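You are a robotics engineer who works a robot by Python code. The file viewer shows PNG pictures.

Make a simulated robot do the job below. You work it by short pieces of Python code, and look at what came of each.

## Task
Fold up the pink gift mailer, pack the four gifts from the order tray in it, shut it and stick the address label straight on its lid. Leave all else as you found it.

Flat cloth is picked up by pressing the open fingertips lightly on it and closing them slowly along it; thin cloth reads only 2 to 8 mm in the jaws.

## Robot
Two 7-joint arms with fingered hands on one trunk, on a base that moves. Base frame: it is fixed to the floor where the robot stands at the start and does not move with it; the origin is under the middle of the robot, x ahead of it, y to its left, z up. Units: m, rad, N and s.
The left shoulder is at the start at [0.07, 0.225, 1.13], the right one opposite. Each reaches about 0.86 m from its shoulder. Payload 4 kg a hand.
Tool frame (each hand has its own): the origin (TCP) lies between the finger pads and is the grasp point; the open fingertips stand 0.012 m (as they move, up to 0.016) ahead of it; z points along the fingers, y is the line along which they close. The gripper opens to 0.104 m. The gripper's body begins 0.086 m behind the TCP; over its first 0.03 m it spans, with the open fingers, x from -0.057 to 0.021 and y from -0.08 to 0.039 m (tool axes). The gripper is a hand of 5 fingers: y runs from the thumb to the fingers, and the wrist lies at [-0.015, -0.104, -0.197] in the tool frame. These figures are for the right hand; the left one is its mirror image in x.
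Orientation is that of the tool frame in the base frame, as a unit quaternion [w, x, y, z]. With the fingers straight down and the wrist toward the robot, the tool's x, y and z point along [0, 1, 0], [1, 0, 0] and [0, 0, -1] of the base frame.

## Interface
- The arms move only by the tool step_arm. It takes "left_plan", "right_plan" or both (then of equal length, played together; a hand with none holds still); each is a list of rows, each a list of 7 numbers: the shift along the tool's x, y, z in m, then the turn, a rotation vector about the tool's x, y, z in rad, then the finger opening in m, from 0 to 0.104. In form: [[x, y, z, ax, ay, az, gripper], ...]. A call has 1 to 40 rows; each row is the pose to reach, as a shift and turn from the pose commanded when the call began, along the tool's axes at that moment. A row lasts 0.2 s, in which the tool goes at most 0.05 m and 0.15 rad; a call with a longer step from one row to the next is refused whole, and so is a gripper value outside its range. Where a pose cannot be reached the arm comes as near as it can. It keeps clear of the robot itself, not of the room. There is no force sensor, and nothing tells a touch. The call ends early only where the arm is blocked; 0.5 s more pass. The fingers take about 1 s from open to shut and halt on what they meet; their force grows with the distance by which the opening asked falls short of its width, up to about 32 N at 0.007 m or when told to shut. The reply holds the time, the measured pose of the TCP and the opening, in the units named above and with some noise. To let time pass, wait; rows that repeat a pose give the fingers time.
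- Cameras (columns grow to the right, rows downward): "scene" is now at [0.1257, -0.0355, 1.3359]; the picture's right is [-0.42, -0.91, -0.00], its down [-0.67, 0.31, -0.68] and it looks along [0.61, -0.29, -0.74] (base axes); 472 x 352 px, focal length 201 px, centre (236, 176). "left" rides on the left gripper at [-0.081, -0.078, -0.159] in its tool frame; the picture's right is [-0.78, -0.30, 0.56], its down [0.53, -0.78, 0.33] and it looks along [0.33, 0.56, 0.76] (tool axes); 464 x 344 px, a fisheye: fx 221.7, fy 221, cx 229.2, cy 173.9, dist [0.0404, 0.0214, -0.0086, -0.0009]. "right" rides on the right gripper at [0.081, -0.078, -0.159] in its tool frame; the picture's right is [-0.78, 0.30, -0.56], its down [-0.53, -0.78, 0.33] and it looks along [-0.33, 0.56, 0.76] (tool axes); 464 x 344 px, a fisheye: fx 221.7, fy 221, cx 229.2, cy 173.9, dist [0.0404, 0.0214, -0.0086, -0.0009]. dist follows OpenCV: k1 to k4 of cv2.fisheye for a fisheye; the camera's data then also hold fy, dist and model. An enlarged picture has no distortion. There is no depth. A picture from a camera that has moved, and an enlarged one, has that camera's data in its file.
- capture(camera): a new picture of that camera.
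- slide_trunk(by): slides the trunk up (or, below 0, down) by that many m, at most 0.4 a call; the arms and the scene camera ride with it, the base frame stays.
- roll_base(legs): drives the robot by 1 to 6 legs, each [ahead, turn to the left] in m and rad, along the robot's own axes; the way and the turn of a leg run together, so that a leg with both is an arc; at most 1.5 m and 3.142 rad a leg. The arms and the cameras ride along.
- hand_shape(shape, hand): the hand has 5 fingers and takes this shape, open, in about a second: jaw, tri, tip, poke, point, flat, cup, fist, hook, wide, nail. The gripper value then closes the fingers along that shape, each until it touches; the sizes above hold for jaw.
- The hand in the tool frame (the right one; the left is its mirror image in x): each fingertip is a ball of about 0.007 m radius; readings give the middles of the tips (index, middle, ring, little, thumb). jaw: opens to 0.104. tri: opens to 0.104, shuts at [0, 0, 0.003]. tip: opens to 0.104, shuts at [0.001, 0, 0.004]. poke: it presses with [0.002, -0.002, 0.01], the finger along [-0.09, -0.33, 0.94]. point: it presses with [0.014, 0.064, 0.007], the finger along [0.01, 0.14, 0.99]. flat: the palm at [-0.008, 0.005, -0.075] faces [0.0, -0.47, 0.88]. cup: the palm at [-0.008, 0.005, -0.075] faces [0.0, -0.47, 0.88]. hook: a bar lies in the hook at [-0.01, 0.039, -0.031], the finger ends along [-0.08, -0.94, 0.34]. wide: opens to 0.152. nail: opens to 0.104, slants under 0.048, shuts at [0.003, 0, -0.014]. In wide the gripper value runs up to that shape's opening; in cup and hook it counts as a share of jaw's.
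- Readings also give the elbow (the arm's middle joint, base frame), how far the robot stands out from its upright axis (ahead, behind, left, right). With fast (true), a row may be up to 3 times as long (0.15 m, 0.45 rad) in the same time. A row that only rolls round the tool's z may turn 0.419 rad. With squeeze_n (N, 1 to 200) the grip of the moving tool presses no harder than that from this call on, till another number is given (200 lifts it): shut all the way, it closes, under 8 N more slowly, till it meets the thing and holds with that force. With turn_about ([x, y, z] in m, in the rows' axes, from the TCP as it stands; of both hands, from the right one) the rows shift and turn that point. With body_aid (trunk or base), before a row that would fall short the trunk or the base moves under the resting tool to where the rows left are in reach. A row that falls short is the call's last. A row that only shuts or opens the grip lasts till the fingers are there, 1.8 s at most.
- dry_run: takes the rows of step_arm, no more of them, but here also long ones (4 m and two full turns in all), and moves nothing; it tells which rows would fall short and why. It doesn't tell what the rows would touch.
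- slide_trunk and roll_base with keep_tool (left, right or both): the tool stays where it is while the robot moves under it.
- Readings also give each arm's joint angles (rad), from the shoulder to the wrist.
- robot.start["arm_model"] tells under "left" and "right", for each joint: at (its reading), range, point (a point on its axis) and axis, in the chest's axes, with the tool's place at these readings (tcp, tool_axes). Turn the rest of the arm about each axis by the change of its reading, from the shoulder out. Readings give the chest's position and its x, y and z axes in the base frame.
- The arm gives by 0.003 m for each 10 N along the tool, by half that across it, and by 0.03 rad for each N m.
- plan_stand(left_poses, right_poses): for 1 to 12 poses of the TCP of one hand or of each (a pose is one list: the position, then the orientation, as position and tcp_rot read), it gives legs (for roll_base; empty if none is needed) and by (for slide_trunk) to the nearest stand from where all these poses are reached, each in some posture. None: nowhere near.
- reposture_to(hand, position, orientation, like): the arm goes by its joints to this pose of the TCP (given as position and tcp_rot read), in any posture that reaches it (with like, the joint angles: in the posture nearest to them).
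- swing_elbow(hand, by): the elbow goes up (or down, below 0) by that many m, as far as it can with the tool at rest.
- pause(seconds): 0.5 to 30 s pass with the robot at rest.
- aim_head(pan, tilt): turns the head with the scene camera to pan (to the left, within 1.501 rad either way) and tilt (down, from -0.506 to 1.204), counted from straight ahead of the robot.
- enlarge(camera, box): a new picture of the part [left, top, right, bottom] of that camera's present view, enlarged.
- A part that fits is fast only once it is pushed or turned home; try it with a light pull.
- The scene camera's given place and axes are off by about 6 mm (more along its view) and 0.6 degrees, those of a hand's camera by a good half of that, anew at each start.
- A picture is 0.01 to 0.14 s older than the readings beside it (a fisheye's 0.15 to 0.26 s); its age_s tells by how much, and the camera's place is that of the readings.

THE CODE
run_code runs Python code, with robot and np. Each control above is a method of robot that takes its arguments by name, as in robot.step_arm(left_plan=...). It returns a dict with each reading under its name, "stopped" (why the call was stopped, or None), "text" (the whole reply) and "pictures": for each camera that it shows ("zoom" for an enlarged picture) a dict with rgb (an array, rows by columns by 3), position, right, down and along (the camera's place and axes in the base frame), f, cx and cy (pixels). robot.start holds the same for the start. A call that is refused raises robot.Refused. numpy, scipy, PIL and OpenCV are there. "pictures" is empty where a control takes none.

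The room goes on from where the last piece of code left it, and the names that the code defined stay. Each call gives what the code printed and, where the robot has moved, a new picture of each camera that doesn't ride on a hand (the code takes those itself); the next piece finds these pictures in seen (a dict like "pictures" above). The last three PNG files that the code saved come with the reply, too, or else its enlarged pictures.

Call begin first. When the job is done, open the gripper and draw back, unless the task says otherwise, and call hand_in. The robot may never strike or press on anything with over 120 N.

Request:
begin()

```text
The code runs in /workdir/runs/start0.
clock: 0.0
left_position: [0.6098, -0.0232, 1.0018]
left_tcp_rot: [0.0, 0.707, 0.707, 0.0]
left_finger_gap: 0.1037
left_shape: jaw
left_fingertips: [[-0.0061, 0.0577, 0.0031], [0.0106, 0.0592, 0.004], [0.0279, 0.0592, 0.0002], [0.0431, 0.0568, -0.0193], [-0.0006, -0.0591, 0.0022]]
left_joint angles: [1.243, 0.051, -0.887, 1.482, 0.497, -1.822, 0.913]
left_elbow: [0.389, 0.2238, 1.0336]
right_position: [0.4183, -0.4153, 0.953]
right_tcp_rot: [0.001, 0.707, 0.707, 0.0]
right_finger_gap: 0.1034
right_shape: jaw
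right_fingertips: [[0.0055, 0.0578, 0.003], [-0.0112, 0.059, 0.0038], [-0.0282, 0.0585, 0.0002], [-0.0437, 0.0564, -0.0199], [0.0006, -0.0588, 0.0016]]
right_joint angles: [-0.091, 2.508, -0.525, 2.227, 1.199, -0.045, 1.145]
right_elbow: [0.1122, -0.4313, 1.3837]
trunk travel left (down, up): [-0.625, 0.315]
robot x, y, heading: [0.0018, 0.0011, 0.001]
stands out: [0.686, 0.27, 0.308, 0.504]
chest position: [-0.0006, -0.0008, 1.1291]
chest axes: [[1.0, 0.0, -0.0002], [0.0, 1.0, 0.0002], [0.0002, -0.0002, 1.0]]
head pan, tilt: [-0.438, 0.827]
at 0 s; pictures: scene
```

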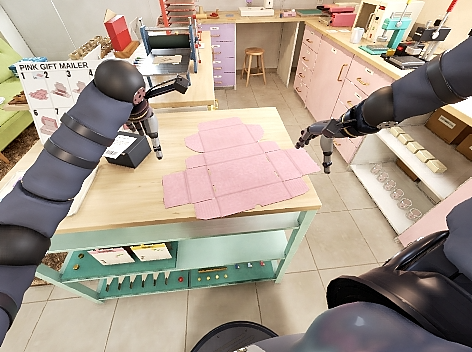

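```python
import json
from PIL import Image
print({k:(v if k not in('pictures','text') else '...') for k,v in robot.start.items()})
for c in ['left','right']:
    r=robot.capture(camera=c)
    Image.fromarray(r['pictures'][c]['rgb']).resize((928,688),Image.LANCZOS).save(c+'.png')
r=robot.enlarge(camera='scene',box=[0,40,150,152])
print(r['text']); print({k:v for k,v in r['pictures']['zoom'].items() if k!='rgb'}, r['pictures']['zoom']['rgb'].shape)
Image.fromarray(r['pictures']['zoom']['rgb']).save('z.png')
```

```text
{'stopped': None, 'text': '...', 'clock': 0.0, 'left_position': [0.6098, -0.0232, 1.0018], 'left_tcp_rot': [0.0, 0.707, 0.707, 0.0], 'left_finger_gap': 0.1037, 'left_shape': 'jaw', 'left_fingertips': [[-0.0061, 0.0577, 0.0031], [0.0106, 0.0592, 0.004], [0.0279, 0.0592, 0.0002], [0.0431, 0.0568, -0.0193], [-0.0006, -0.0591, 0.0022]], 'left_joint angles': [1.243, 0.051, -0.887, 1.482, 0.497, -1.822, 0.913], 'left_elbow': [0.389, 0.2238, 1.0336], 'right_position': [0.4183, -0.4153, 0.953], 'right_tcp_rot': [0.001, 0.707, 0.707, 0.0], 'right_finger_gap': 0.1034, 'right_shape': 'jaw', 'right_fingertips': [[0.0055, 0.0578, 0.003], [-0.0112, 0.059, 0.0038], [-0.0282, 0.0585, 0.0002], [-0.0437, 0.0564, -0.0199], [0.0006, -0.0588, 0.0016]], 'right_joint angles': [-0.091, 2.508, -0.525, 2.227, 1.199, -0.045, 1.145], 'right_elbow': [0.1122, -0.4313, 1.3837], 'trunk travel left (down, up)': [-0.625, 0.315], 'robot x, y, heading': [0.0018, 0.0011, 0.001], 'stands out': [0.686, 0.27, 0.308, 0.504], 'chest position': [-0.0006, -0.0008, 1.1291], 'chest axes': [[1.0, 0.0, -0.0002], [0.0, 1.0, 0.0002], [0.0002, -0.0002, 1.0]], 'head pan, tilt': [-0.438, 0.827], 'pictures': '...', 'arm_model': {'left': {'at': [1.24198, 0.05079, -0.88628, 1.48178, 0.49655, -1.82177, 0.91263],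 'range': [[-1.15192, 2.96706], [-0.40143, 2.56563], [-2.56563, 2.56563], [0.03491, 2.51327], [-2.86234, 2.86234], [-2.00713, 2.00713], [-3.00197, 3.00197]], 'point': [[0.0698, 0.1552, 0.0001], [0.0698, 0.2252, 0.0], [0.1634, 0.2302, -0.0319], [0.3866, 0.2265, -0.0946], [0.4372, 0.1528, -0.0471], [0.5055, -0.0086, 0.0699], [0.5386, -0.0086, 0.026]], 'axis': [[0.0, -1.0, 0.0002], [0.3228, 0.0001, 0.9465], [-0.9452, -0.0507, 0.3224], [-0.2197, -0.6316, -0.7435], [-0.3245, 0.7661, -0.5549], [-0.6315, -0.6122, -0.4759], [-0.6016, -0.0005, 0.7988]], 'slides': [False, False, False, False, False, False, False], 'tcp': [0.6099, -0.0236, -0.1274], 'tool_axes': [[-0.0008, 1.0, 0.0], [1.0, 0.0008, -0.0003], [-0.0003, 0.0, -1.0]]}, 'right': {'at': [-0.09163, 2.50821, -0.52552, 2.22704, 1.19991, -0.04503, 1.14406], 'range': [[-1.15192, 2.96706], [-0.40143, 2.56563], [-2.56563, 2.56563], [0.03491, 2.51327], [-2.86234, 2.86234], [-2.00713, 2.00713], [-3.00197, 3.00197]], 'point': [[0.0698, -0.1548, 0.0001], [0.0698, -0.2248, 0.0001], [0.0771, -0.2834, 0.0796], [0.1108, -0.4282, 0.2576], [0.1833, -0.4385, 0.1877], [0.3132, -0.4299, 0.0219], [0.3463, -0.4299, -0.022]], 'axis': [[0.0, -1.0, 0.0002], [-0.9958, 0.0, 0.0913], [0.0736, -0.5917, 0.8028], [0.5462, 0.6974, 0.464], [0.6162, 0.0406, -0.7865], [0.7268, -0.414, 0.5481], [0.6019, -0.0005, -0.7985]], 'slides': [False, False, False, False, False, False, False], 'tcp': [0.4176, -0.415, -0.1753], 'tool_axes': [[0.0004, 1.0, -0.0003], [1.0, -0.0004, 0.0002], [0.0002, -0.0003, -1.0]]}}}
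3.14 times; it has an f, cx and cy of its own
{'position': array([ 0.1257, -0.0355,  1.3359]), 'right': array([-4.239e-01, -9.057e-01, -1.000e-04]), 'down': array([-0.6663,  0.3119, -0.6773]), 'along': array([ 0.6134, -0.2871, -0.7357]), 'f': 631.9, 'cx': 741.7, 'cy': 427.4, 'age_s': 0.022} (352, 472, 3)
at 0 s; pictures: left.png, right.png, z.png
```

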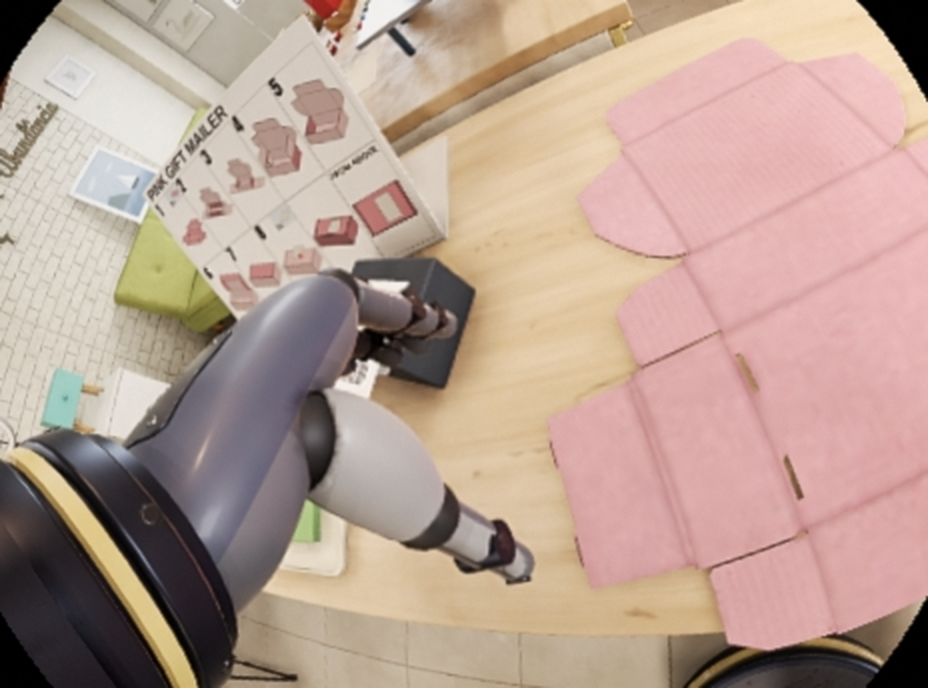

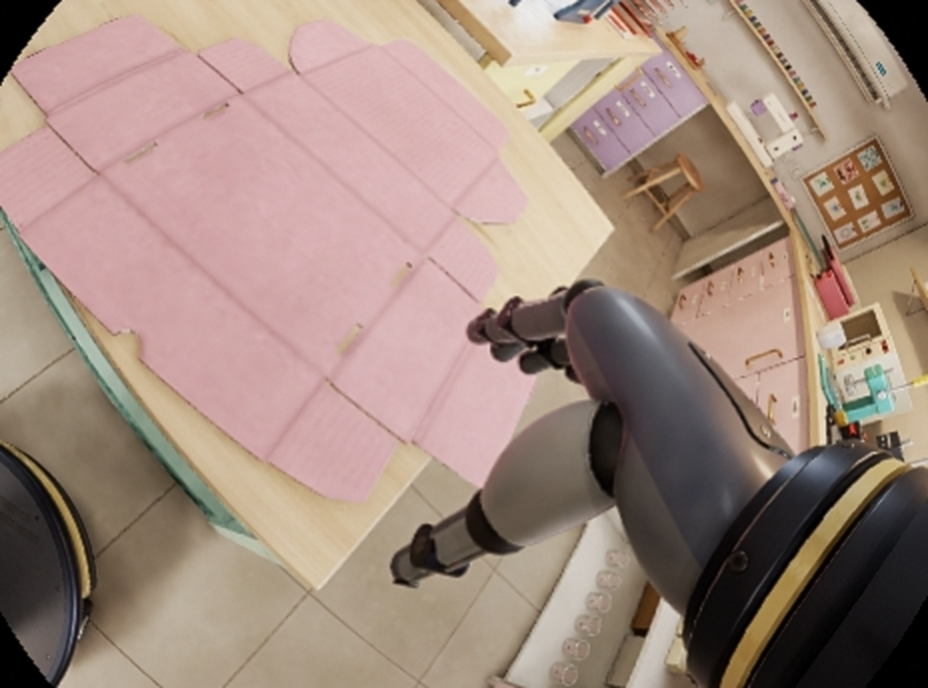

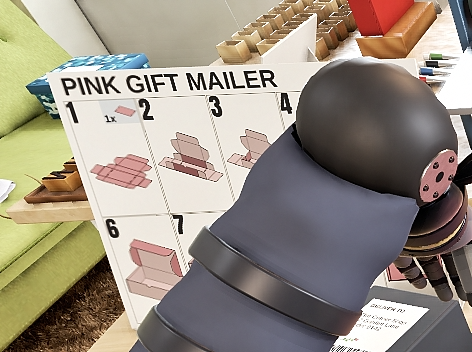

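```python
import cv2, time
from scipy.spatial.transform import Rotation as Rot
np.set_printoptions(precision=4,suppress=True,linewidth=150)
S=dict(robot.start)
def upd(r):
    global S
    for k,v in r.items():
        if k not in('pictures',): S[k]=v
    return r
def q2R(q): return Rot.from_quat([q[1],q[2],q[3],q[0]]).as_matrix()
def R2q(R):
    q=Rot.from_matrix(R).as_quat(); return [float(q[3]),float(q[0]),float(q[1]),float(q[2])]
def pose(h): return np.array(S[h+'_position']), q2R(S[h+'_tcp_rot'])
def save(pic,name,scale=2):
    a=pic['rgb'] if isinstance(pic,dict) else pic
    im=Image.fromarray(a); im=im.resize((int(im.width*scale),int(im.height*scale)),Image.LANCZOS); im.save(name)
def cap(c,name=None,scale=2):
    r=robot.capture(camera=c); p=r['pictures'][c]
    if name!='': save(p,name or c+'.png',scale)
    return p
def zoom(c,box,name='z.png',scale=2):
    r=robot.enlarge(camera=c,box=[int(b) for b in box]); p=r['pictures']['zoom']
    if name: save(p,name,scale)
    return p
p=zoom('left',[70,10,230,160],'z1.png')
p=zoom('left',[70,50,150,160],'z2.png')
p=zoom('left',[120,30,210,140],'z3.png')
print(cap('left','').keys())
```

```text
dict_keys(['position', 'right', 'down', 'along', 'f', 'cx', 'cy', 'fy', 'dist', 'model', 'age_s', 'rgb'])
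at 0 s; pictures: z1.png, z2.png, z3.png
```

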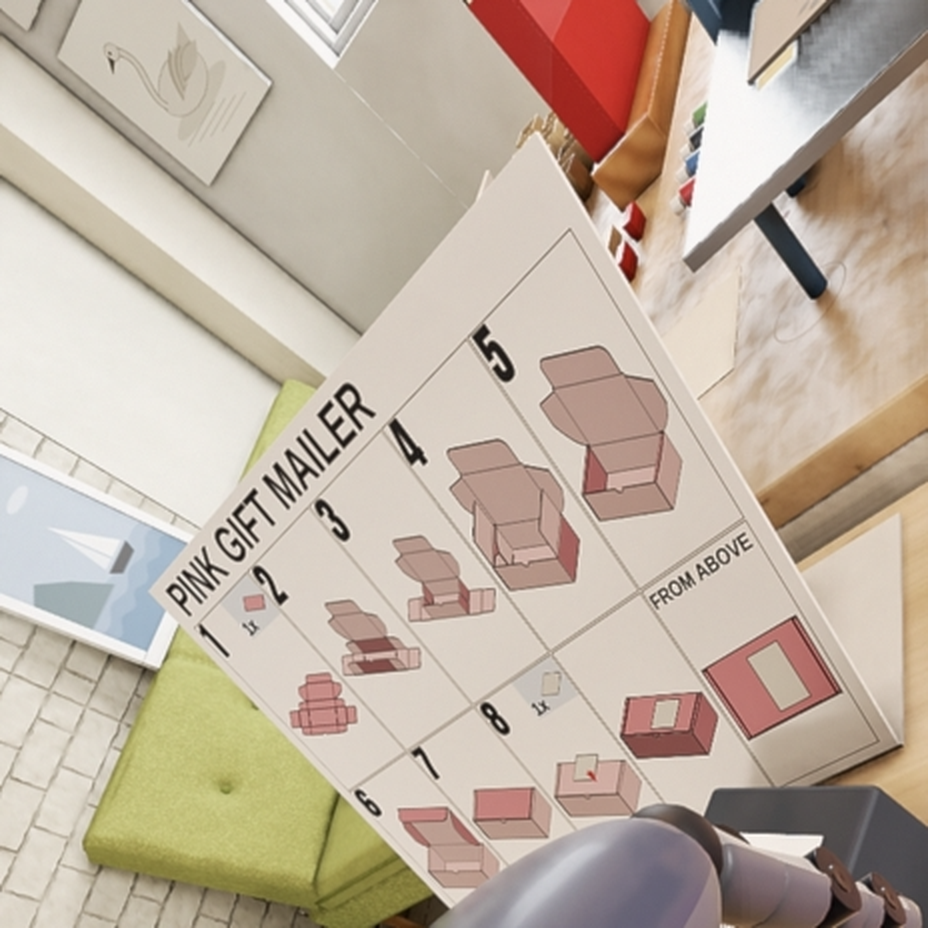

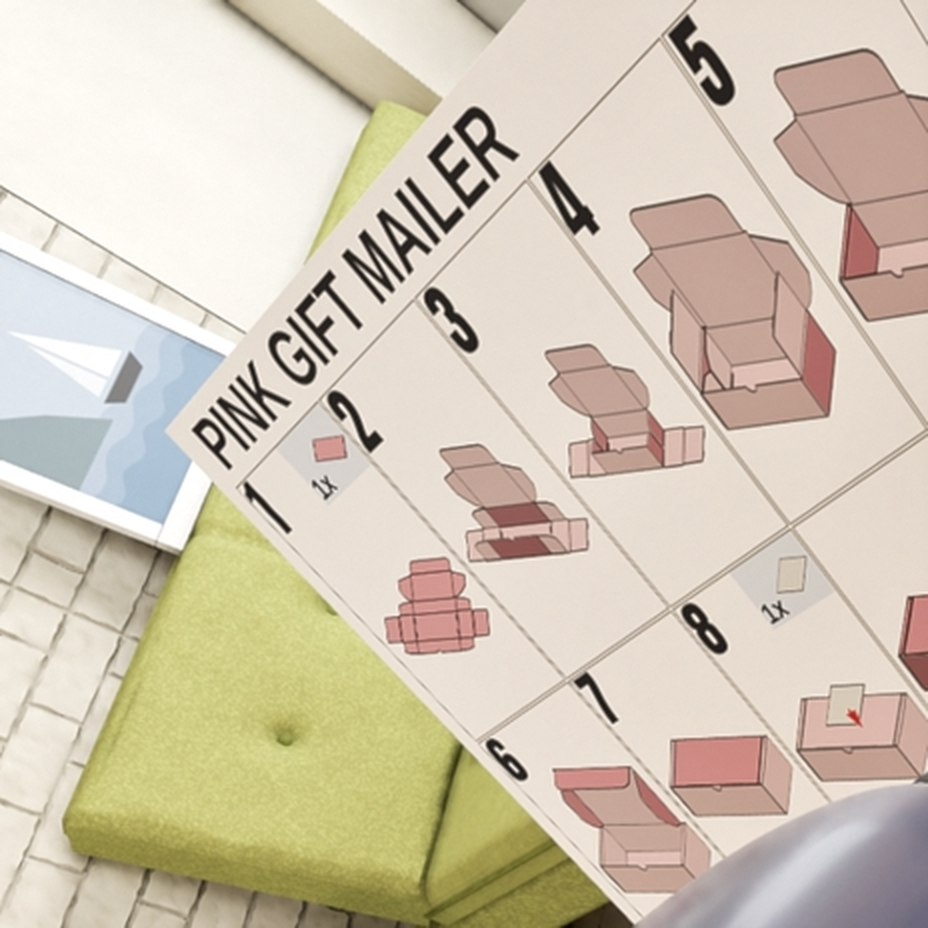

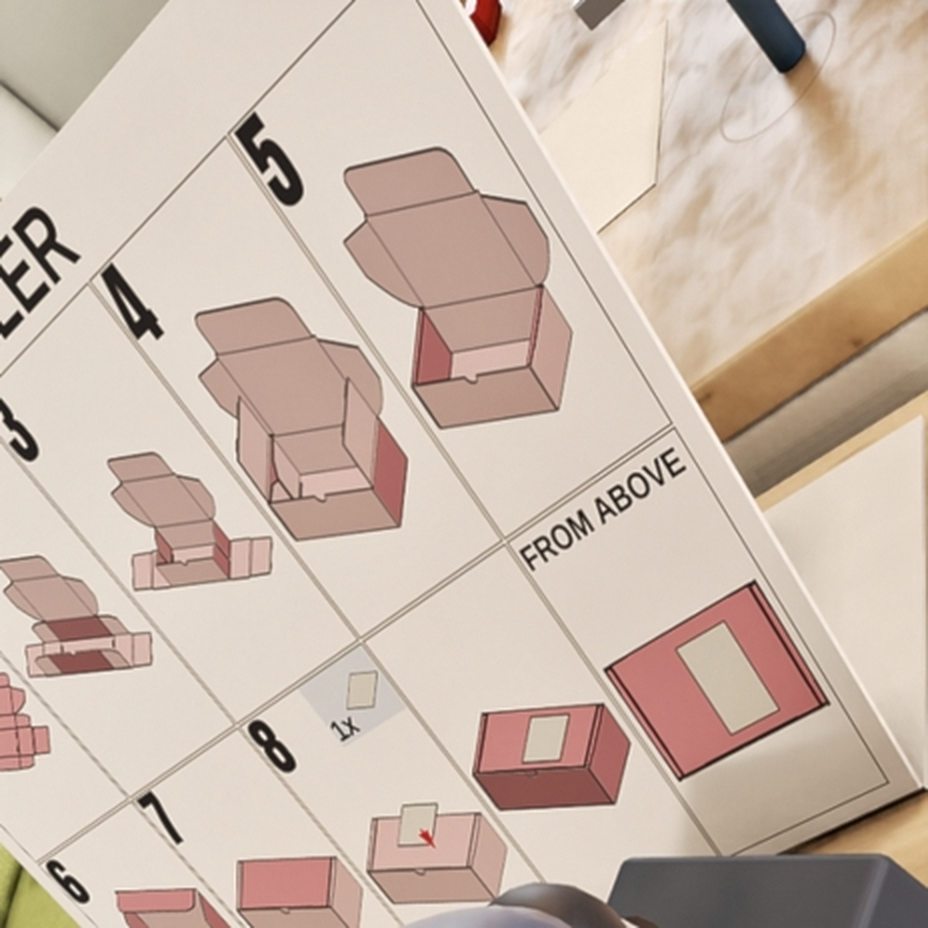

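```python
def ray(p,u,v):
    f=p['f']; fy=p.get('fy',f)
    x=(u-p['cx'])/f; y=(v-p['cy'])/fy
    if p.get('dist') is not None and 'fish' in str(p.get('model','')):
        k=p['dist']; td=np.hypot(x,y); t=td
        for i in range(20):
            g=t*(1+k[0]*t**2+k[1]*t**4+k[2]*t**6+k[3]*t**8)-td
            dg=1+3*k[0]*t**2+5*k[1]*t**4+7*k[2]*t**6+9*k[3]*t**8
            t-=g/dg
        d=np.array([np.sin(t)*x/max(td,1e-9),np.sin(t)*y/max(td,1e-9),np.cos(t)])
    else: d=np.array([x,y,1.])
    d=d[0]*np.array(p['right'])+d[1]*np.array(p['down'])+d[2]*np.array(p['along'])
    return np.array(p['position']),d/np.linalg.norm(d)
def proj(p,P):
    P=np.atleast_2d(P)-np.array(p['position'])
    x=P@np.array(p['right']); y=P@np.array(p['down']); z=P@np.array(p['along'])
    f=p['f']; fy=p.get('fy',f)
    if p.get('dist') is not None and 'fish' in str(p.get('model','')):
        k=p['dist']; r=np.hypot(x,y); t=np.arctan2(r,z)
        td=t*(1+k[0]*t**2+k[1]*t**4+k[2]*t**6+k[3]*t**8)
        return np.stack([p['cx']+f*td*x/np.maximum(r,1e-9),p['cy']+fy*td*y/np.maximum(r,1e-9)],1)
    return np.stack([p['cx']+f*x/z,p['cy']+fy*y/z],1)
def onz(p,u,v,z):
    o,d=ray(p,u,v); return o+d*(z-o[2])/d[2]
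def tri(obs):
    A=np.zeros((3,3)); b=np.zeros(3); rs=[ray(*o) for o in obs]
    for o,d in rs:
        M=np.eye(3)-np.outer(d,d); A+=M; b+=M@o
    X=np.linalg.solve(A,b)
    return X,[round(float(np.linalg.norm((X-o)-d*((X-o)@d))),4) for o,d in rs]
pl=cap('left',''); pr=cap('right',''); ps=cap('scene','')
print(pl['model'])
# front-left ear/front wall crease corner, etc.
print(tri([(pl,805/2,533/2),(pr,102/2,175/2)]))
print(tri([(pl,722/2,333/2),(pr,241/2,91/2)]))
print(tri([(pl,688/2,255/2),(pr,298/2,72/2)]))
print(tri([(pr,317/2,588/2),(ps,321,205)]))
p=zoom('scene',[150,100,330,234],'z1.png')
```

```text
fisheye
(array([ 0.4969, -0.1435,  0.8203]), [0.0043, 0.0043])
(array([ 0.6494, -0.1657,  0.8245]), [0.0018, 0.0018])
(array([ 0.7234, -0.1833,  0.8231]), [0.0014, 0.0014])
(array([ 0.335 , -0.4287,  0.8152]), [0.0031, 0.0031])
at 0 s; pictures: z1.png
```

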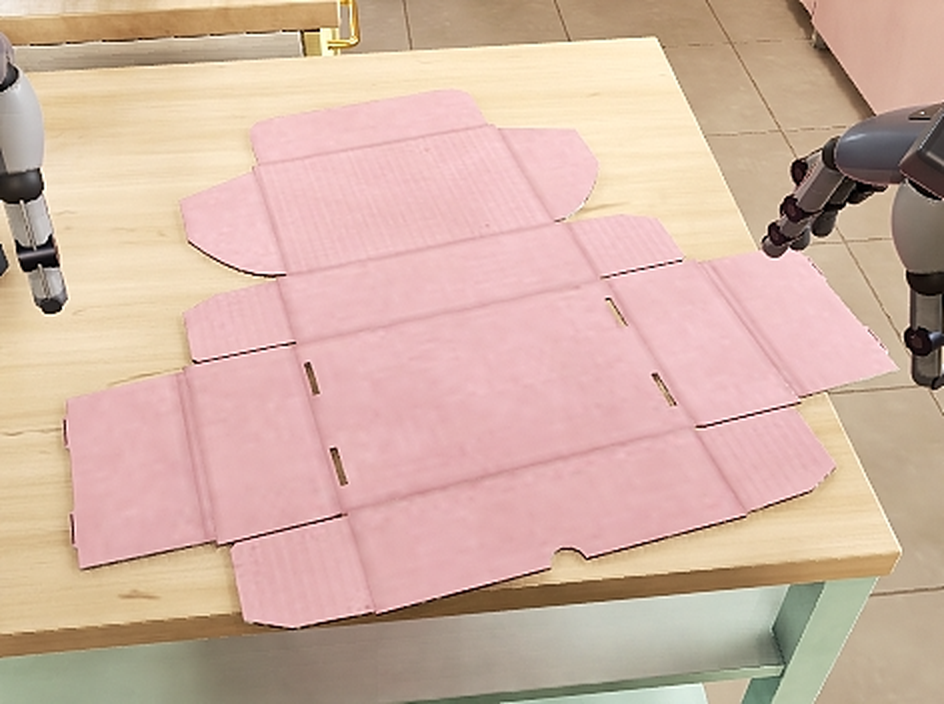

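```python
CMD={h:[pose(h)[0].copy(),pose(h)[1].copy(),0.104] for h in('left','right')}
Rdown=np.array([[0,1,0],[1,0,0],[0,0,-1.]])
def resync(h=None):
    for k in ([h] if h else ['left','right']):
        CMD[k][0],CMD[k][1]=pose(k)
def rows_for(h,wps):
    p0,R0,g0=CMD[h]
    return [[*map(float,R0.T@(p-p0)),*map(float,Rot.from_matrix(R0.T@R).as_rotvec()),float(g)] for p,R,g in wps]
def interp(a,b,n):
    rv=Rot.from_matrix(a[1].T@b[1]).as_rotvec()
    return [(a[0]+(b[0]-a[0])*t,a[1]@Rot.from_rotvec(rv*t).as_matrix(),a[2]+(b[2]-a[2])*t) for t in np.arange(1,n+1)/n]
def nsteps(a,b,v,w):
    return max(1,int(np.ceil(max(np.linalg.norm(b[0]-a[0])/v,Rot.from_matrix(a[1].T@b[1]).magnitude()/w))))
def fill(prev,t):
    t=list(t)+[None]*(3-len(t))
    return (np.array(t[0],float) if t[0] is not None else prev[0], t[1] if t[1] is not None else prev[1], t[2] if t[2] is not None else prev[2])
def report(hs=('left','right')):
    for h in hs:
        p,R=pose(h)
        print(h,'pos',p,'err',(p-CMD[h][0]),'rot err',round(Rot.from_matrix(CMD[h][1].T@R).magnitude(),3),'gap',S[h+'_finger_gap'],'elbow',np.round(S[h+'_elbow'],2))
def play(W,quiet=False,**kw):
    n=len(next(iter(W.values()))); i=0
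    while i<n:
        m=min(40,n-i)
        args={h+'_plan':rows_for(h,W[h][i:i+m]) for h in W}
        r=upd(robot.step_arm(**args,**kw))
        if r['stopped']:
            print('STOPPED:',r['stopped']); print(r['text'][:600])
            for h in W: resync(h); CMD[h][2]=W[h][i+m-1][2]
            report(W.keys()); return False
        for h in W: CMD[h]=[W[h][i+m-1][0].copy(),W[h][i+m-1][1].copy(),W[h][i+m-1][2]]
        i+=m
    if not quiet: report(W.keys())
    return True
def build(left=None,right=None,v=0.04,w=0.12):
    T={h:t for h,t in(('left',left),('right',right)) if t is not None}
    T={h:(t if isinstance(t,list) else [t]) for h,t in T.items()}
    K=max(len(t) for t in T.values())
    prev={h:tuple(CMD[h]) for h in T}; W={h:[] for h in T}
    for k in range(K):
        nx={h:(fill(prev[h],T[h][k]) if k<len(T[h]) else prev[h]) for h in T}
        n=max(nsteps(prev[h],nx[h],v,w) for h in T)
        for h in T: W[h]+=interp(prev[h],nx[h],n)
        prev=nx
    return W
def go(left=None,right=None,v=0.04,w=0.12,quiet=False,**kw):
    return play(build(left,right,v,w),quiet,**kw)
def dry(left=None,right=None,v=0.3,w=0.6):
    W=build(left,right,v,w)
    r=robot.dry_run(**{h+'_plan':rows_for(h,W[h][:40]) for h in W}); print(r['text'][:1200]); return r
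def ortho(p,x0,x1,y0,y1,z,res=0.001,name='o.png',grid=0.05):
    xs=np.arange(x1,x0,-res); ys=np.arange(y1,y0,-res)
    X,Y=np.meshgrid(xs,ys,indexing='ij'); P=np.stack([X.ravel(),Y.ravel(),np.full(X.size,z)],1)
    uv=proj(p,P).astype(np.float32).reshape(*X.shape,2)
    im=cv2.remap(p['rgb'],uv[...,0],uv[...,1],cv2.INTER_CUBIC)
    if grid:
        for x in np.arange(np.ceil(x0/grid)*grid,x1,grid):
            r_=int((x1-x)/res); cv2.line(im,(0,r_),(8,r_),(255,0,0),1); cv2.putText(im,'%.2f'%x,(10,r_+4),0,0.4,(0,0,255),1)
            for y in np.arange(np.ceil(y0/grid)*grid,y1,grid): cv2.circle(im,(int((y1-y)/res),r_),1,(0,0,255),-1)
        for y in np.arange(np.ceil(y0/grid)*grid,y1,grid):
            c=int((y1-y)/res); cv2.putText(im,'%.2f'%y,(c-16,12),0,0.4,(0,0,255),1)
    if name: Image.fromarray(im).save(name)
    return im
dry(left=[([0.55,0.0,1.12],),([0.30,0.40,1.15],)])
```

```text
every row is in reach
left fingertips at the last pose, as now bent (base frame): [[0.358, 0.393, 1.147], [0.359, 0.41, 1.146], [0.36, 0.427, 1.15], [0.357, 0.442, 1.169], [0.241, 0.399, 1.148]]
at 0 s; pictures: scene
```

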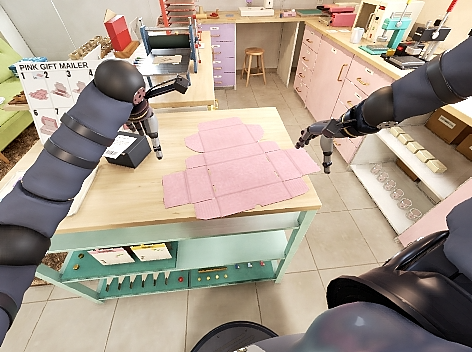

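```python
go(left=[([0.55,0.0,1.10],),([0.30,0.45,1.10],)])
upd(robot.aim_head(pan=0.0,tilt=0.8))
ps=cap('scene','s.png')
ortho(ps,0.25,1.15,-0.7,0.6,0.82,res=0.0013,grid=0.1)
pl=cap('left')
```

```text
left pos [0.3018 0.4496 1.0996] err [ 0.0018 -0.0004 -0.0004] rot err 0.0 gap 0.1041 elbow [-0.04  0.54  1.12]
at 5 s; pictures: scene, s.png, o.png, left.png
```

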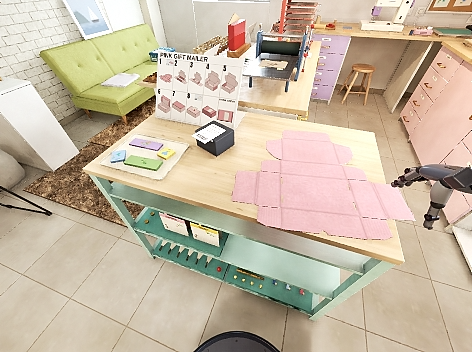

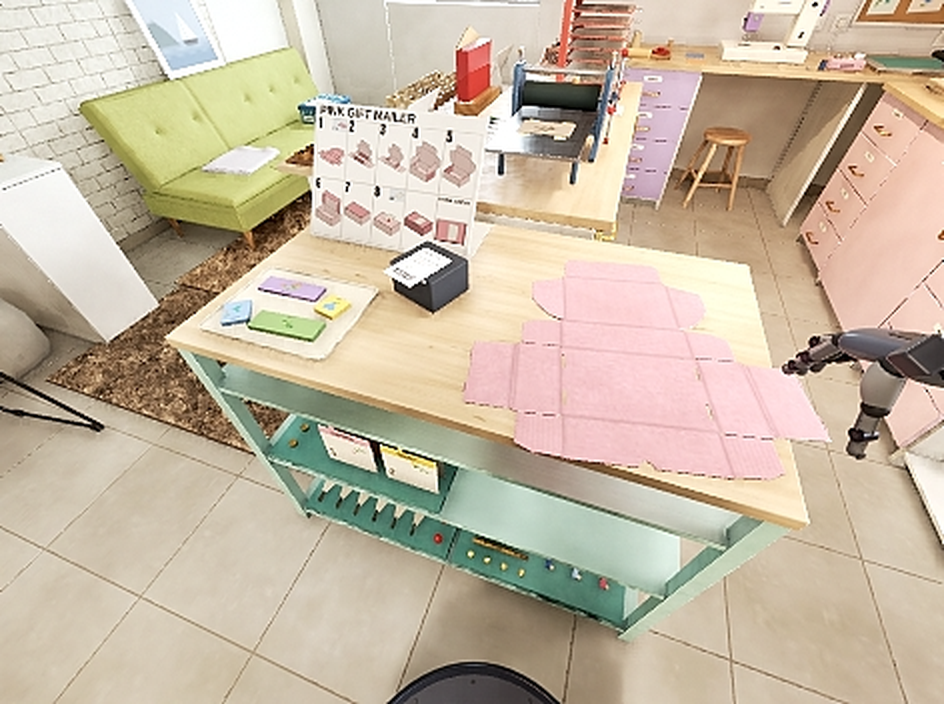

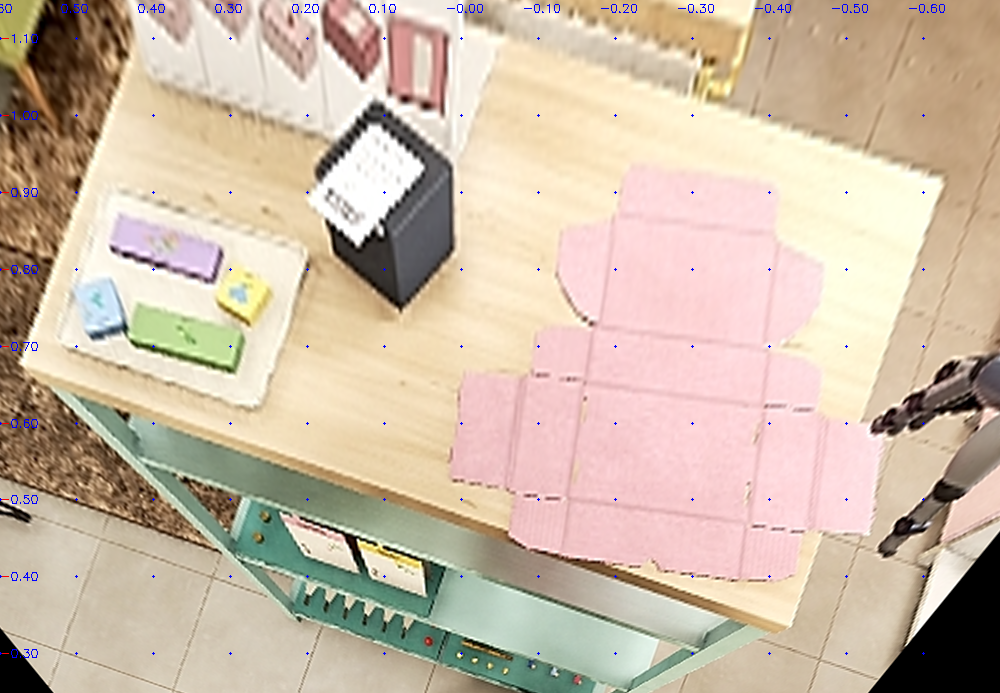

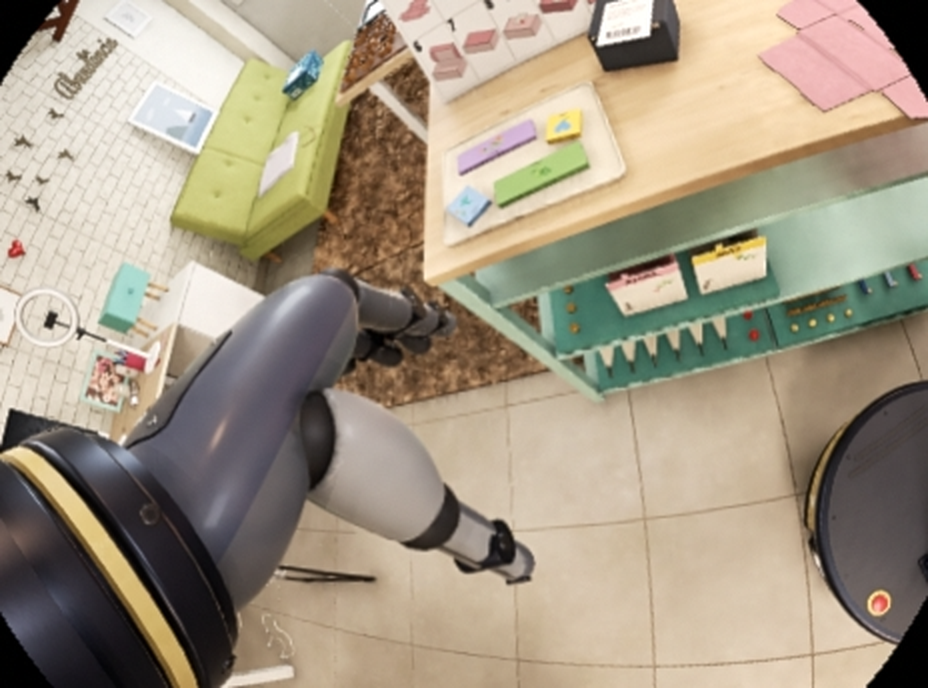

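```python
p=zoom('scene',[150,48,248,128],'z1.png',2.2)
p=zoom('scene',[95,125,195,185],'z2.png')
p=zoom('scene',[180,110,245,160],'z3.png')
```

```text
at 5 s; pictures: z1.png, z2.png, z3.png
```

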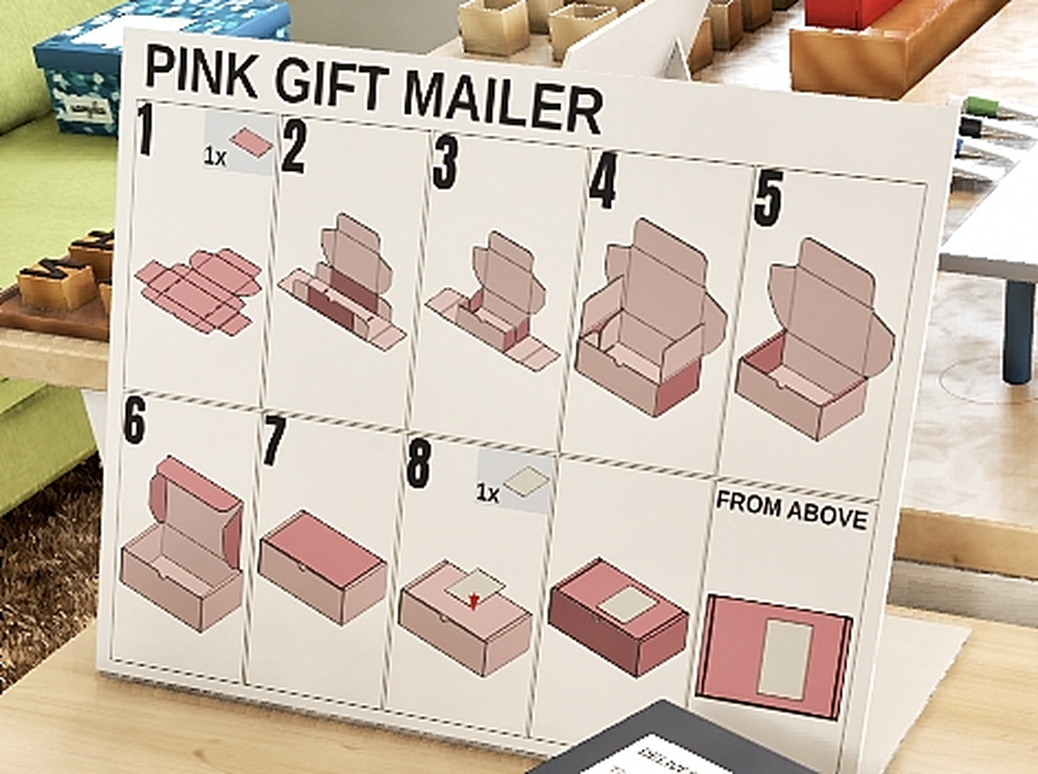

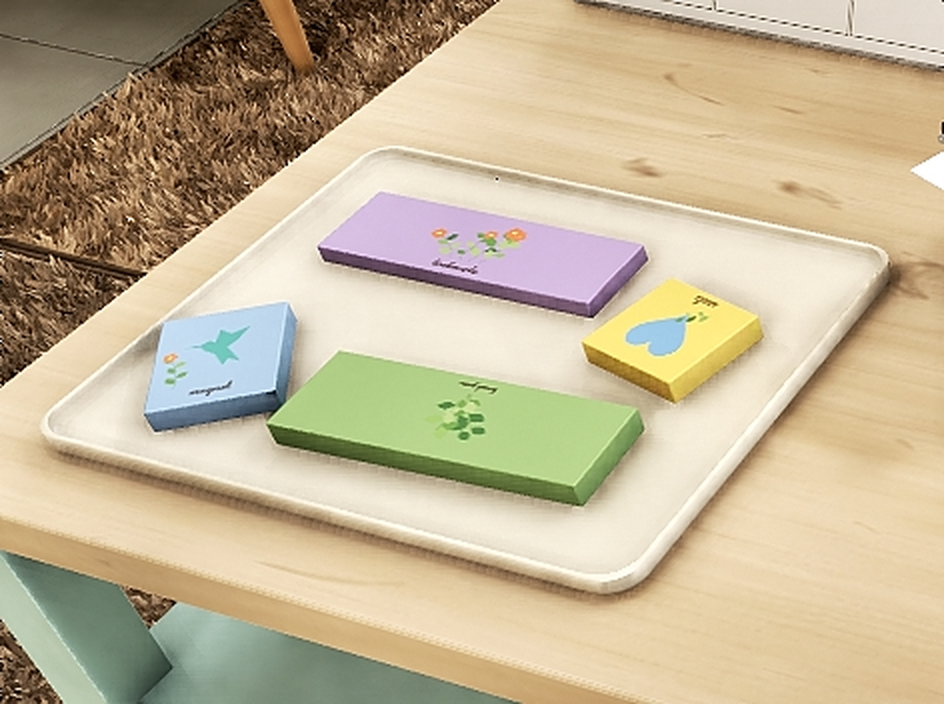

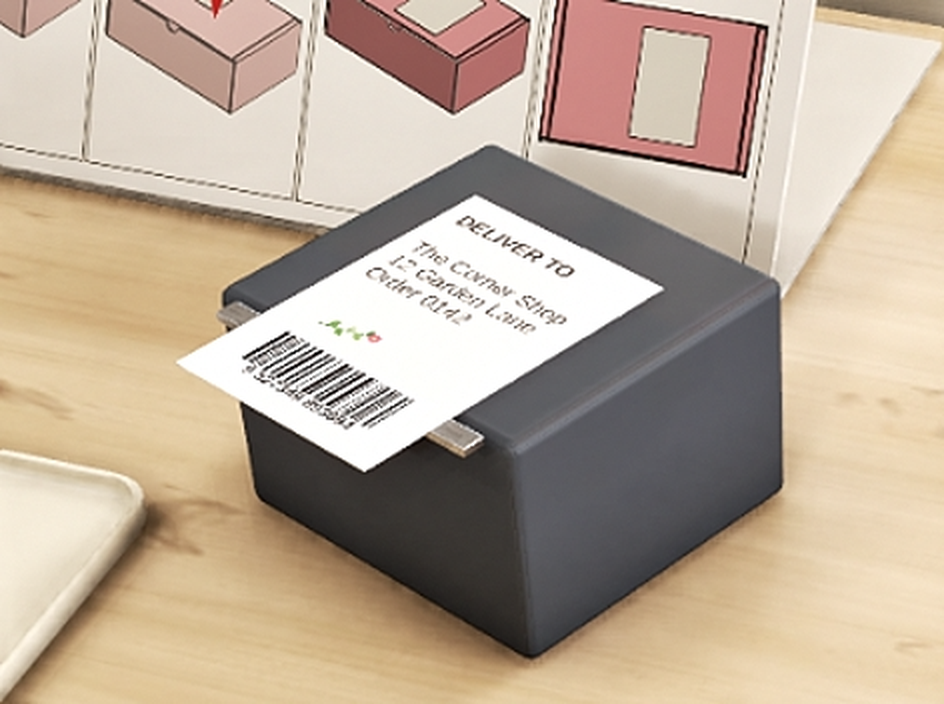

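```python
upd(robot.aim_head(pan=-0.5,tilt=0.8))
pz=zoom('scene',[160,105,330,232],'z1.png')
ortho(pz,0.35,0.98,-0.6,0.06,0.822,res=0.0006,grid=0.05)
print(S['text'])
```

```text
clock: 6.5
left_position: [0.3014, 0.4497, 1.0996]
left_tcp_rot: [0.0, 0.707, 0.707, 0.0]
left_finger_gap: 0.1041
left_shape: jaw
left_fingertips: [[-0.0061, 0.0577, 0.0031], [0.0106, 0.0592, 0.004], [0.0279, 0.0592, 0.0002], [0.0431, 0.0568, -0.0193], [-0.0006, -0.0591, 0.0022]]
left_joint angles: [1.759, 1.979, -1.037, 2.224, 1.777, -1.552, 0.29]
left_elbow: [-0.0459, 0.5365, 1.1153]
right_position: [0.4183, -0.4153, 0.9529]
right_tcp_rot: [0.001, 0.707, 0.707, 0.0]
right_finger_gap: 0.1034
right_shape: jaw
right_fingertips: [[0.0055, 0.0578, 0.003], [-0.0112, 0.059, 0.0038], [-0.0282, 0.0585, 0.0002], [-0.0437, 0.0564, -0.0199], [0.0006, -0.0588, 0.0016]]
right_joint angles: [-0.096, 2.519, -0.527, 2.225, 1.201, -0.035, 1.148]
right_elbow: [0.1139, -0.4229, 1.3877]
trunk travel left (down, up): [-0.625, 0.315]
robot x, y, heading: [0.0018, 0.0011, 0.001]
stands out: [0.494, 0.27, 0.602, 0.501]
chest position: [0.0005, 0.0006, 1.1284]
chest axes: [[1.0, 0.0, -0.0001], [0.0, 1.0, 0.0], [0.0001, 0.0, 1.0]]
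head pan, tilt: [-0.497, 0.799]
at 6 s; pictures: scene, z1.png, o.png
```

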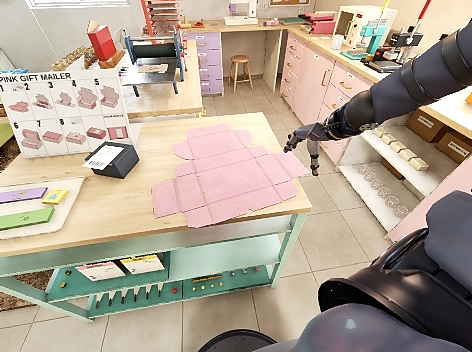

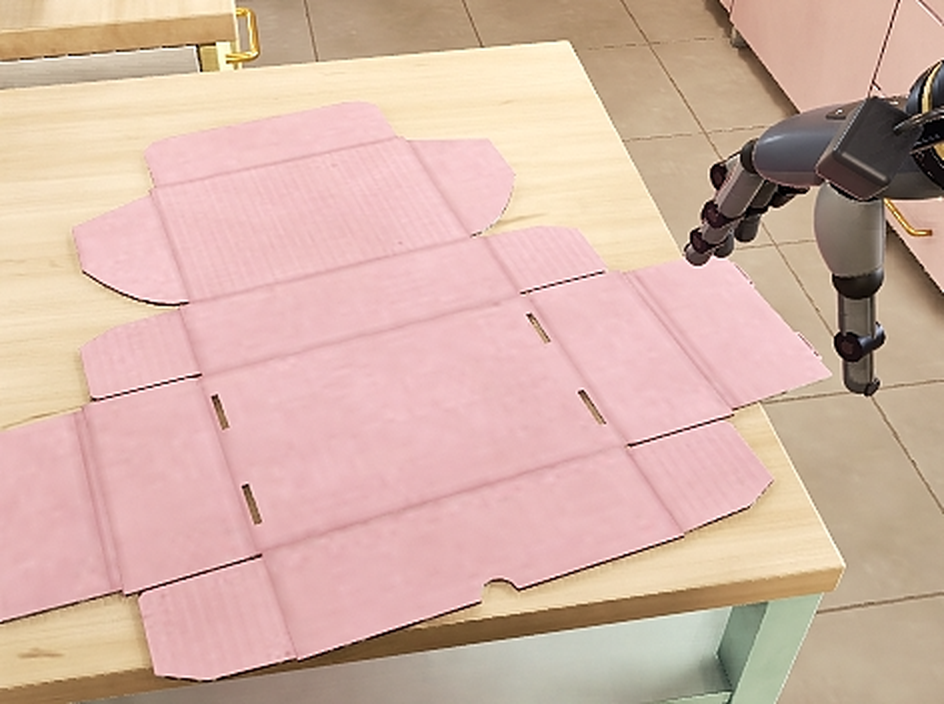

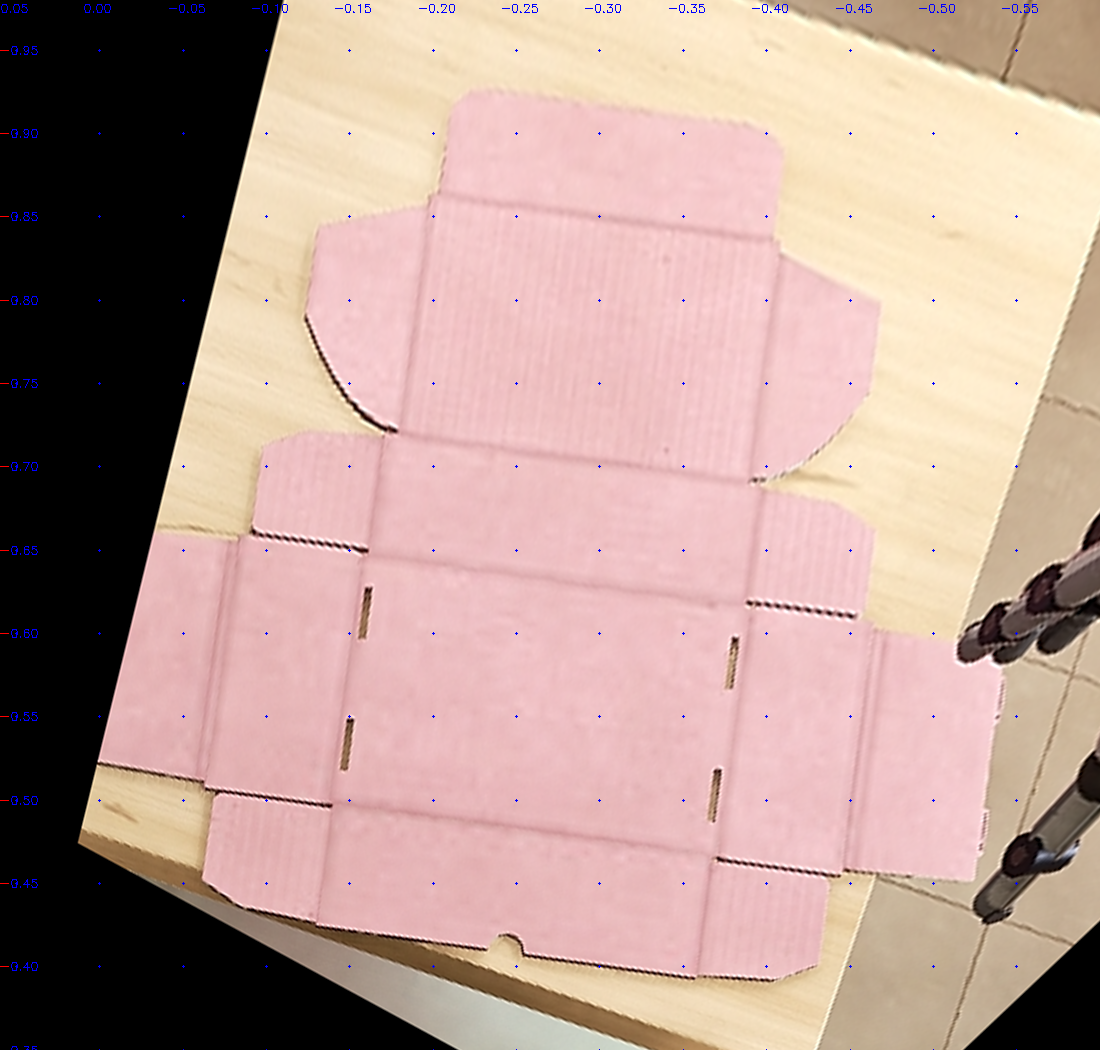

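```python
def Rz(a): return Rot.from_rotvec([0,0,a]).as_matrix()
def Rx(a): return Rot.from_rotvec([a,0,0]).as_matrix()
def Ry(a): return Rot.from_rotvec([0,a,0]).as_matrix()
D=np.pi/180
go(right=([0.42,-0.415,1.02],))
r=upd(robot.roll_base(legs=[[0,-19*D]])); print(r['stopped'],r['robot x, y, heading']); resync()
upd(robot.aim_head(pan=-0.1,tilt=0.85))
ps=cap('scene','s.png')
report()
```

```text
right pos [ 0.4178 -0.4152  1.0223] err [-0.0022 -0.0002  0.0023] rot err 0.002 gap 0.104 elbow [ 0.03 -0.47  1.34]
None [-0.0001, -0.0022, -0.324]
left pos [0.4291 0.3307 1.1   ] err [ 0.0002  0.0001 -0.0001] rot err 0.0 gap 0.1041 elbow [0.13 0.52 1.11]
right pos [ 0.2652 -0.5269  1.0217] err [0.0001 0.0002 0.0002] rot err 0.0 gap 0.104 elbow [-0.12 -0.46  1.34]
at 11 s; pictures: scene, s.png
```

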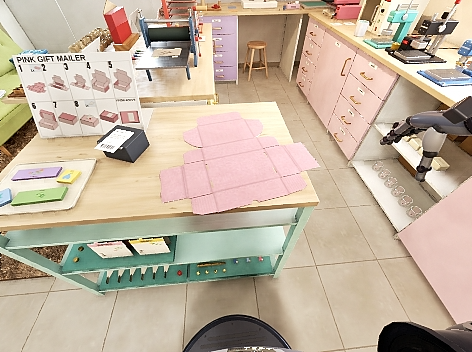

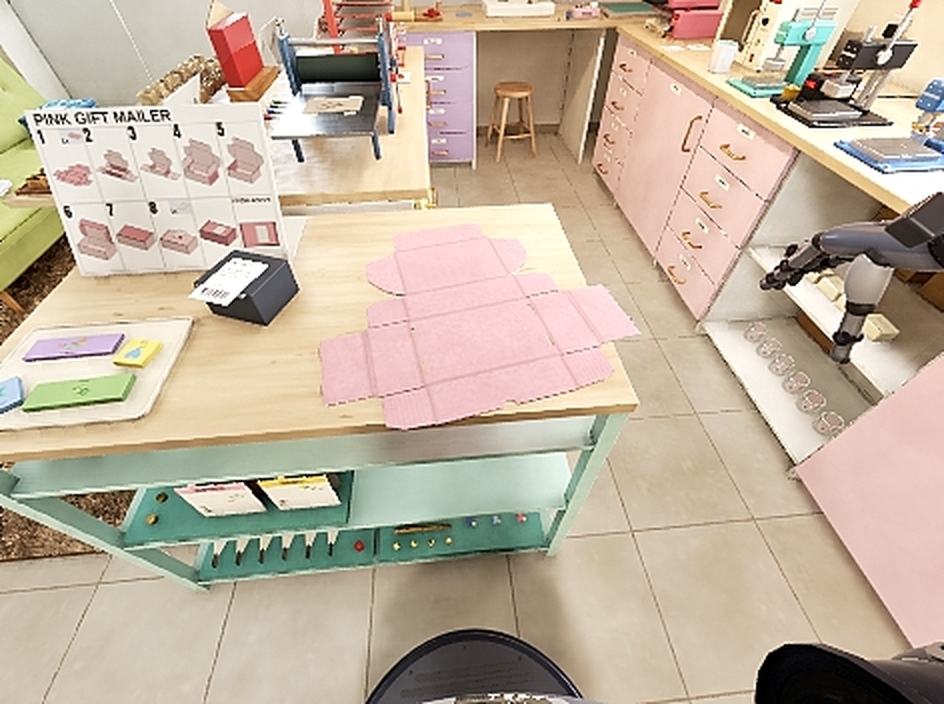

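```python
TH=-19*D; RW=Rz(TH)   # work frame -> base frame
def pose(h): return RW.T@np.array(S[h+'_position']), RW.T@q2R(S[h+'_tcp_rot'])
CAL={c:np.zeros(6) for c in('scene','left','right')}
def wpic(p,c,basep=None):
    p=dict(p)
    for k in('position','right','down','along'): p[k]=RW.T@np.array(p[k],float)
    p['cam']=c; p['raw']={k:p[k].copy() for k in('position','right','down','along')}
    b=basep if basep is not None else p
    p['B']=np.stack([b['raw']['right'],b['raw']['down'],b['raw']['along']],1)
    return applycal(p,CAL[c])
def applycal(p,c):
    p=dict(p); B=p['B']; Rc=Rot.from_rotvec(B@c[3:]).as_matrix()
    p['position']=p['raw']['position']+B@c[:3]
    for k in('right','down','along'): p[k]=Rc@p['raw'][k]
    return p
def cap(c,name=None,scale=2):
    r=robot.capture(camera=c); p=wpic(r['pictures'][c],c)
    if name!='': save(p,name or c+'.png',scale)
    return p
def zoom(c,box,name='z.png',scale=2,basep=None):
    if basep is None: basep=cap(c,'')
    r=robot.enlarge(camera=c,box=[int(b) for b in box]); p=wpic(r['pictures']['zoom'],c,basep)
    if name: save(p,name,scale)
    return p
def look(c,P,half,name='z.png',scale=2):
    b=cap(c,''); u,v=proj(b,P)[0]; H,W_=b['rgb'].shape[:2]
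    hw=max(20,b['f']*half/np.linalg.norm(np.array(P)-b['position'])); hh=hw*(H/W_ if c=='scene' else 1)
    u=np.clip(u,hw,W_-hw); v=np.clip(v,hh,H-hh)
    return zoom(c,[max(0,u-hw),max(0,v-hh),min(W_,u+hw),min(H,v+hh)],name,scale,b)
def report(hs=('left','right')):
    for h in hs:
        p,R=pose(h)
        print(h,'pos',p,'err',(p-CMD[h][0]),'rot err',round(Rot.from_matrix(CMD[h][1].T@R).magnitude(),3),'gap',S[h+'_finger_gap'],'elbow',np.round(RW.T@np.array(S[h+'_elbow']),2),'q',np.round(S[h+'_joint angles'],2))
resync(); report()
ZT=0.82
pz=look('scene',[0.66,-0.05,ZT],0.36,None)
ortho(pz,0.38,1.05,-0.4,0.28,0.822,res=0.0007)
dry(left=([0.55,0.10,1.0],Rz(-20*D)@Rdown),right=([0.55,-0.24,1.0],Rz(20*D)@Rdown))
```

```text
left pos [0.2981 0.4524 1.1   ] err [0. 0. 0.] rot err 0.0 gap 0.1041 elbow [-0.05  0.53  1.11] q [ 1.79  1.98 -1.06  2.22  1.77 -1.56  0.29]
right pos [ 0.4223 -0.4119  1.0217] err [0. 0. 0.] rot err 0.0 gap 0.104 elbow [ 0.04 -0.47  1.34] q [ 0.25  2.31 -0.43  2.18  1.88 -0.51  0.41]
every row is in reach
left fingertips at the last pose, as now bent (base frame): [[0.594, -0.125, 0.997], [0.606, -0.113, 0.996], [0.617, -0.1, 1.0], [0.624, -0.087, 1.019], [0.507, -0.047, 0.998]]
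right fingertips at the last pose, as now bent (base frame): [[0.5, -0.399, 0.997], [0.501, -0.416, 0.996], [0.502, -0.433, 1.0], [0.5, -0.448, 1.019], [0.383, -0.407, 0.998]]
at 11 s; pictures: scene, o.png
```

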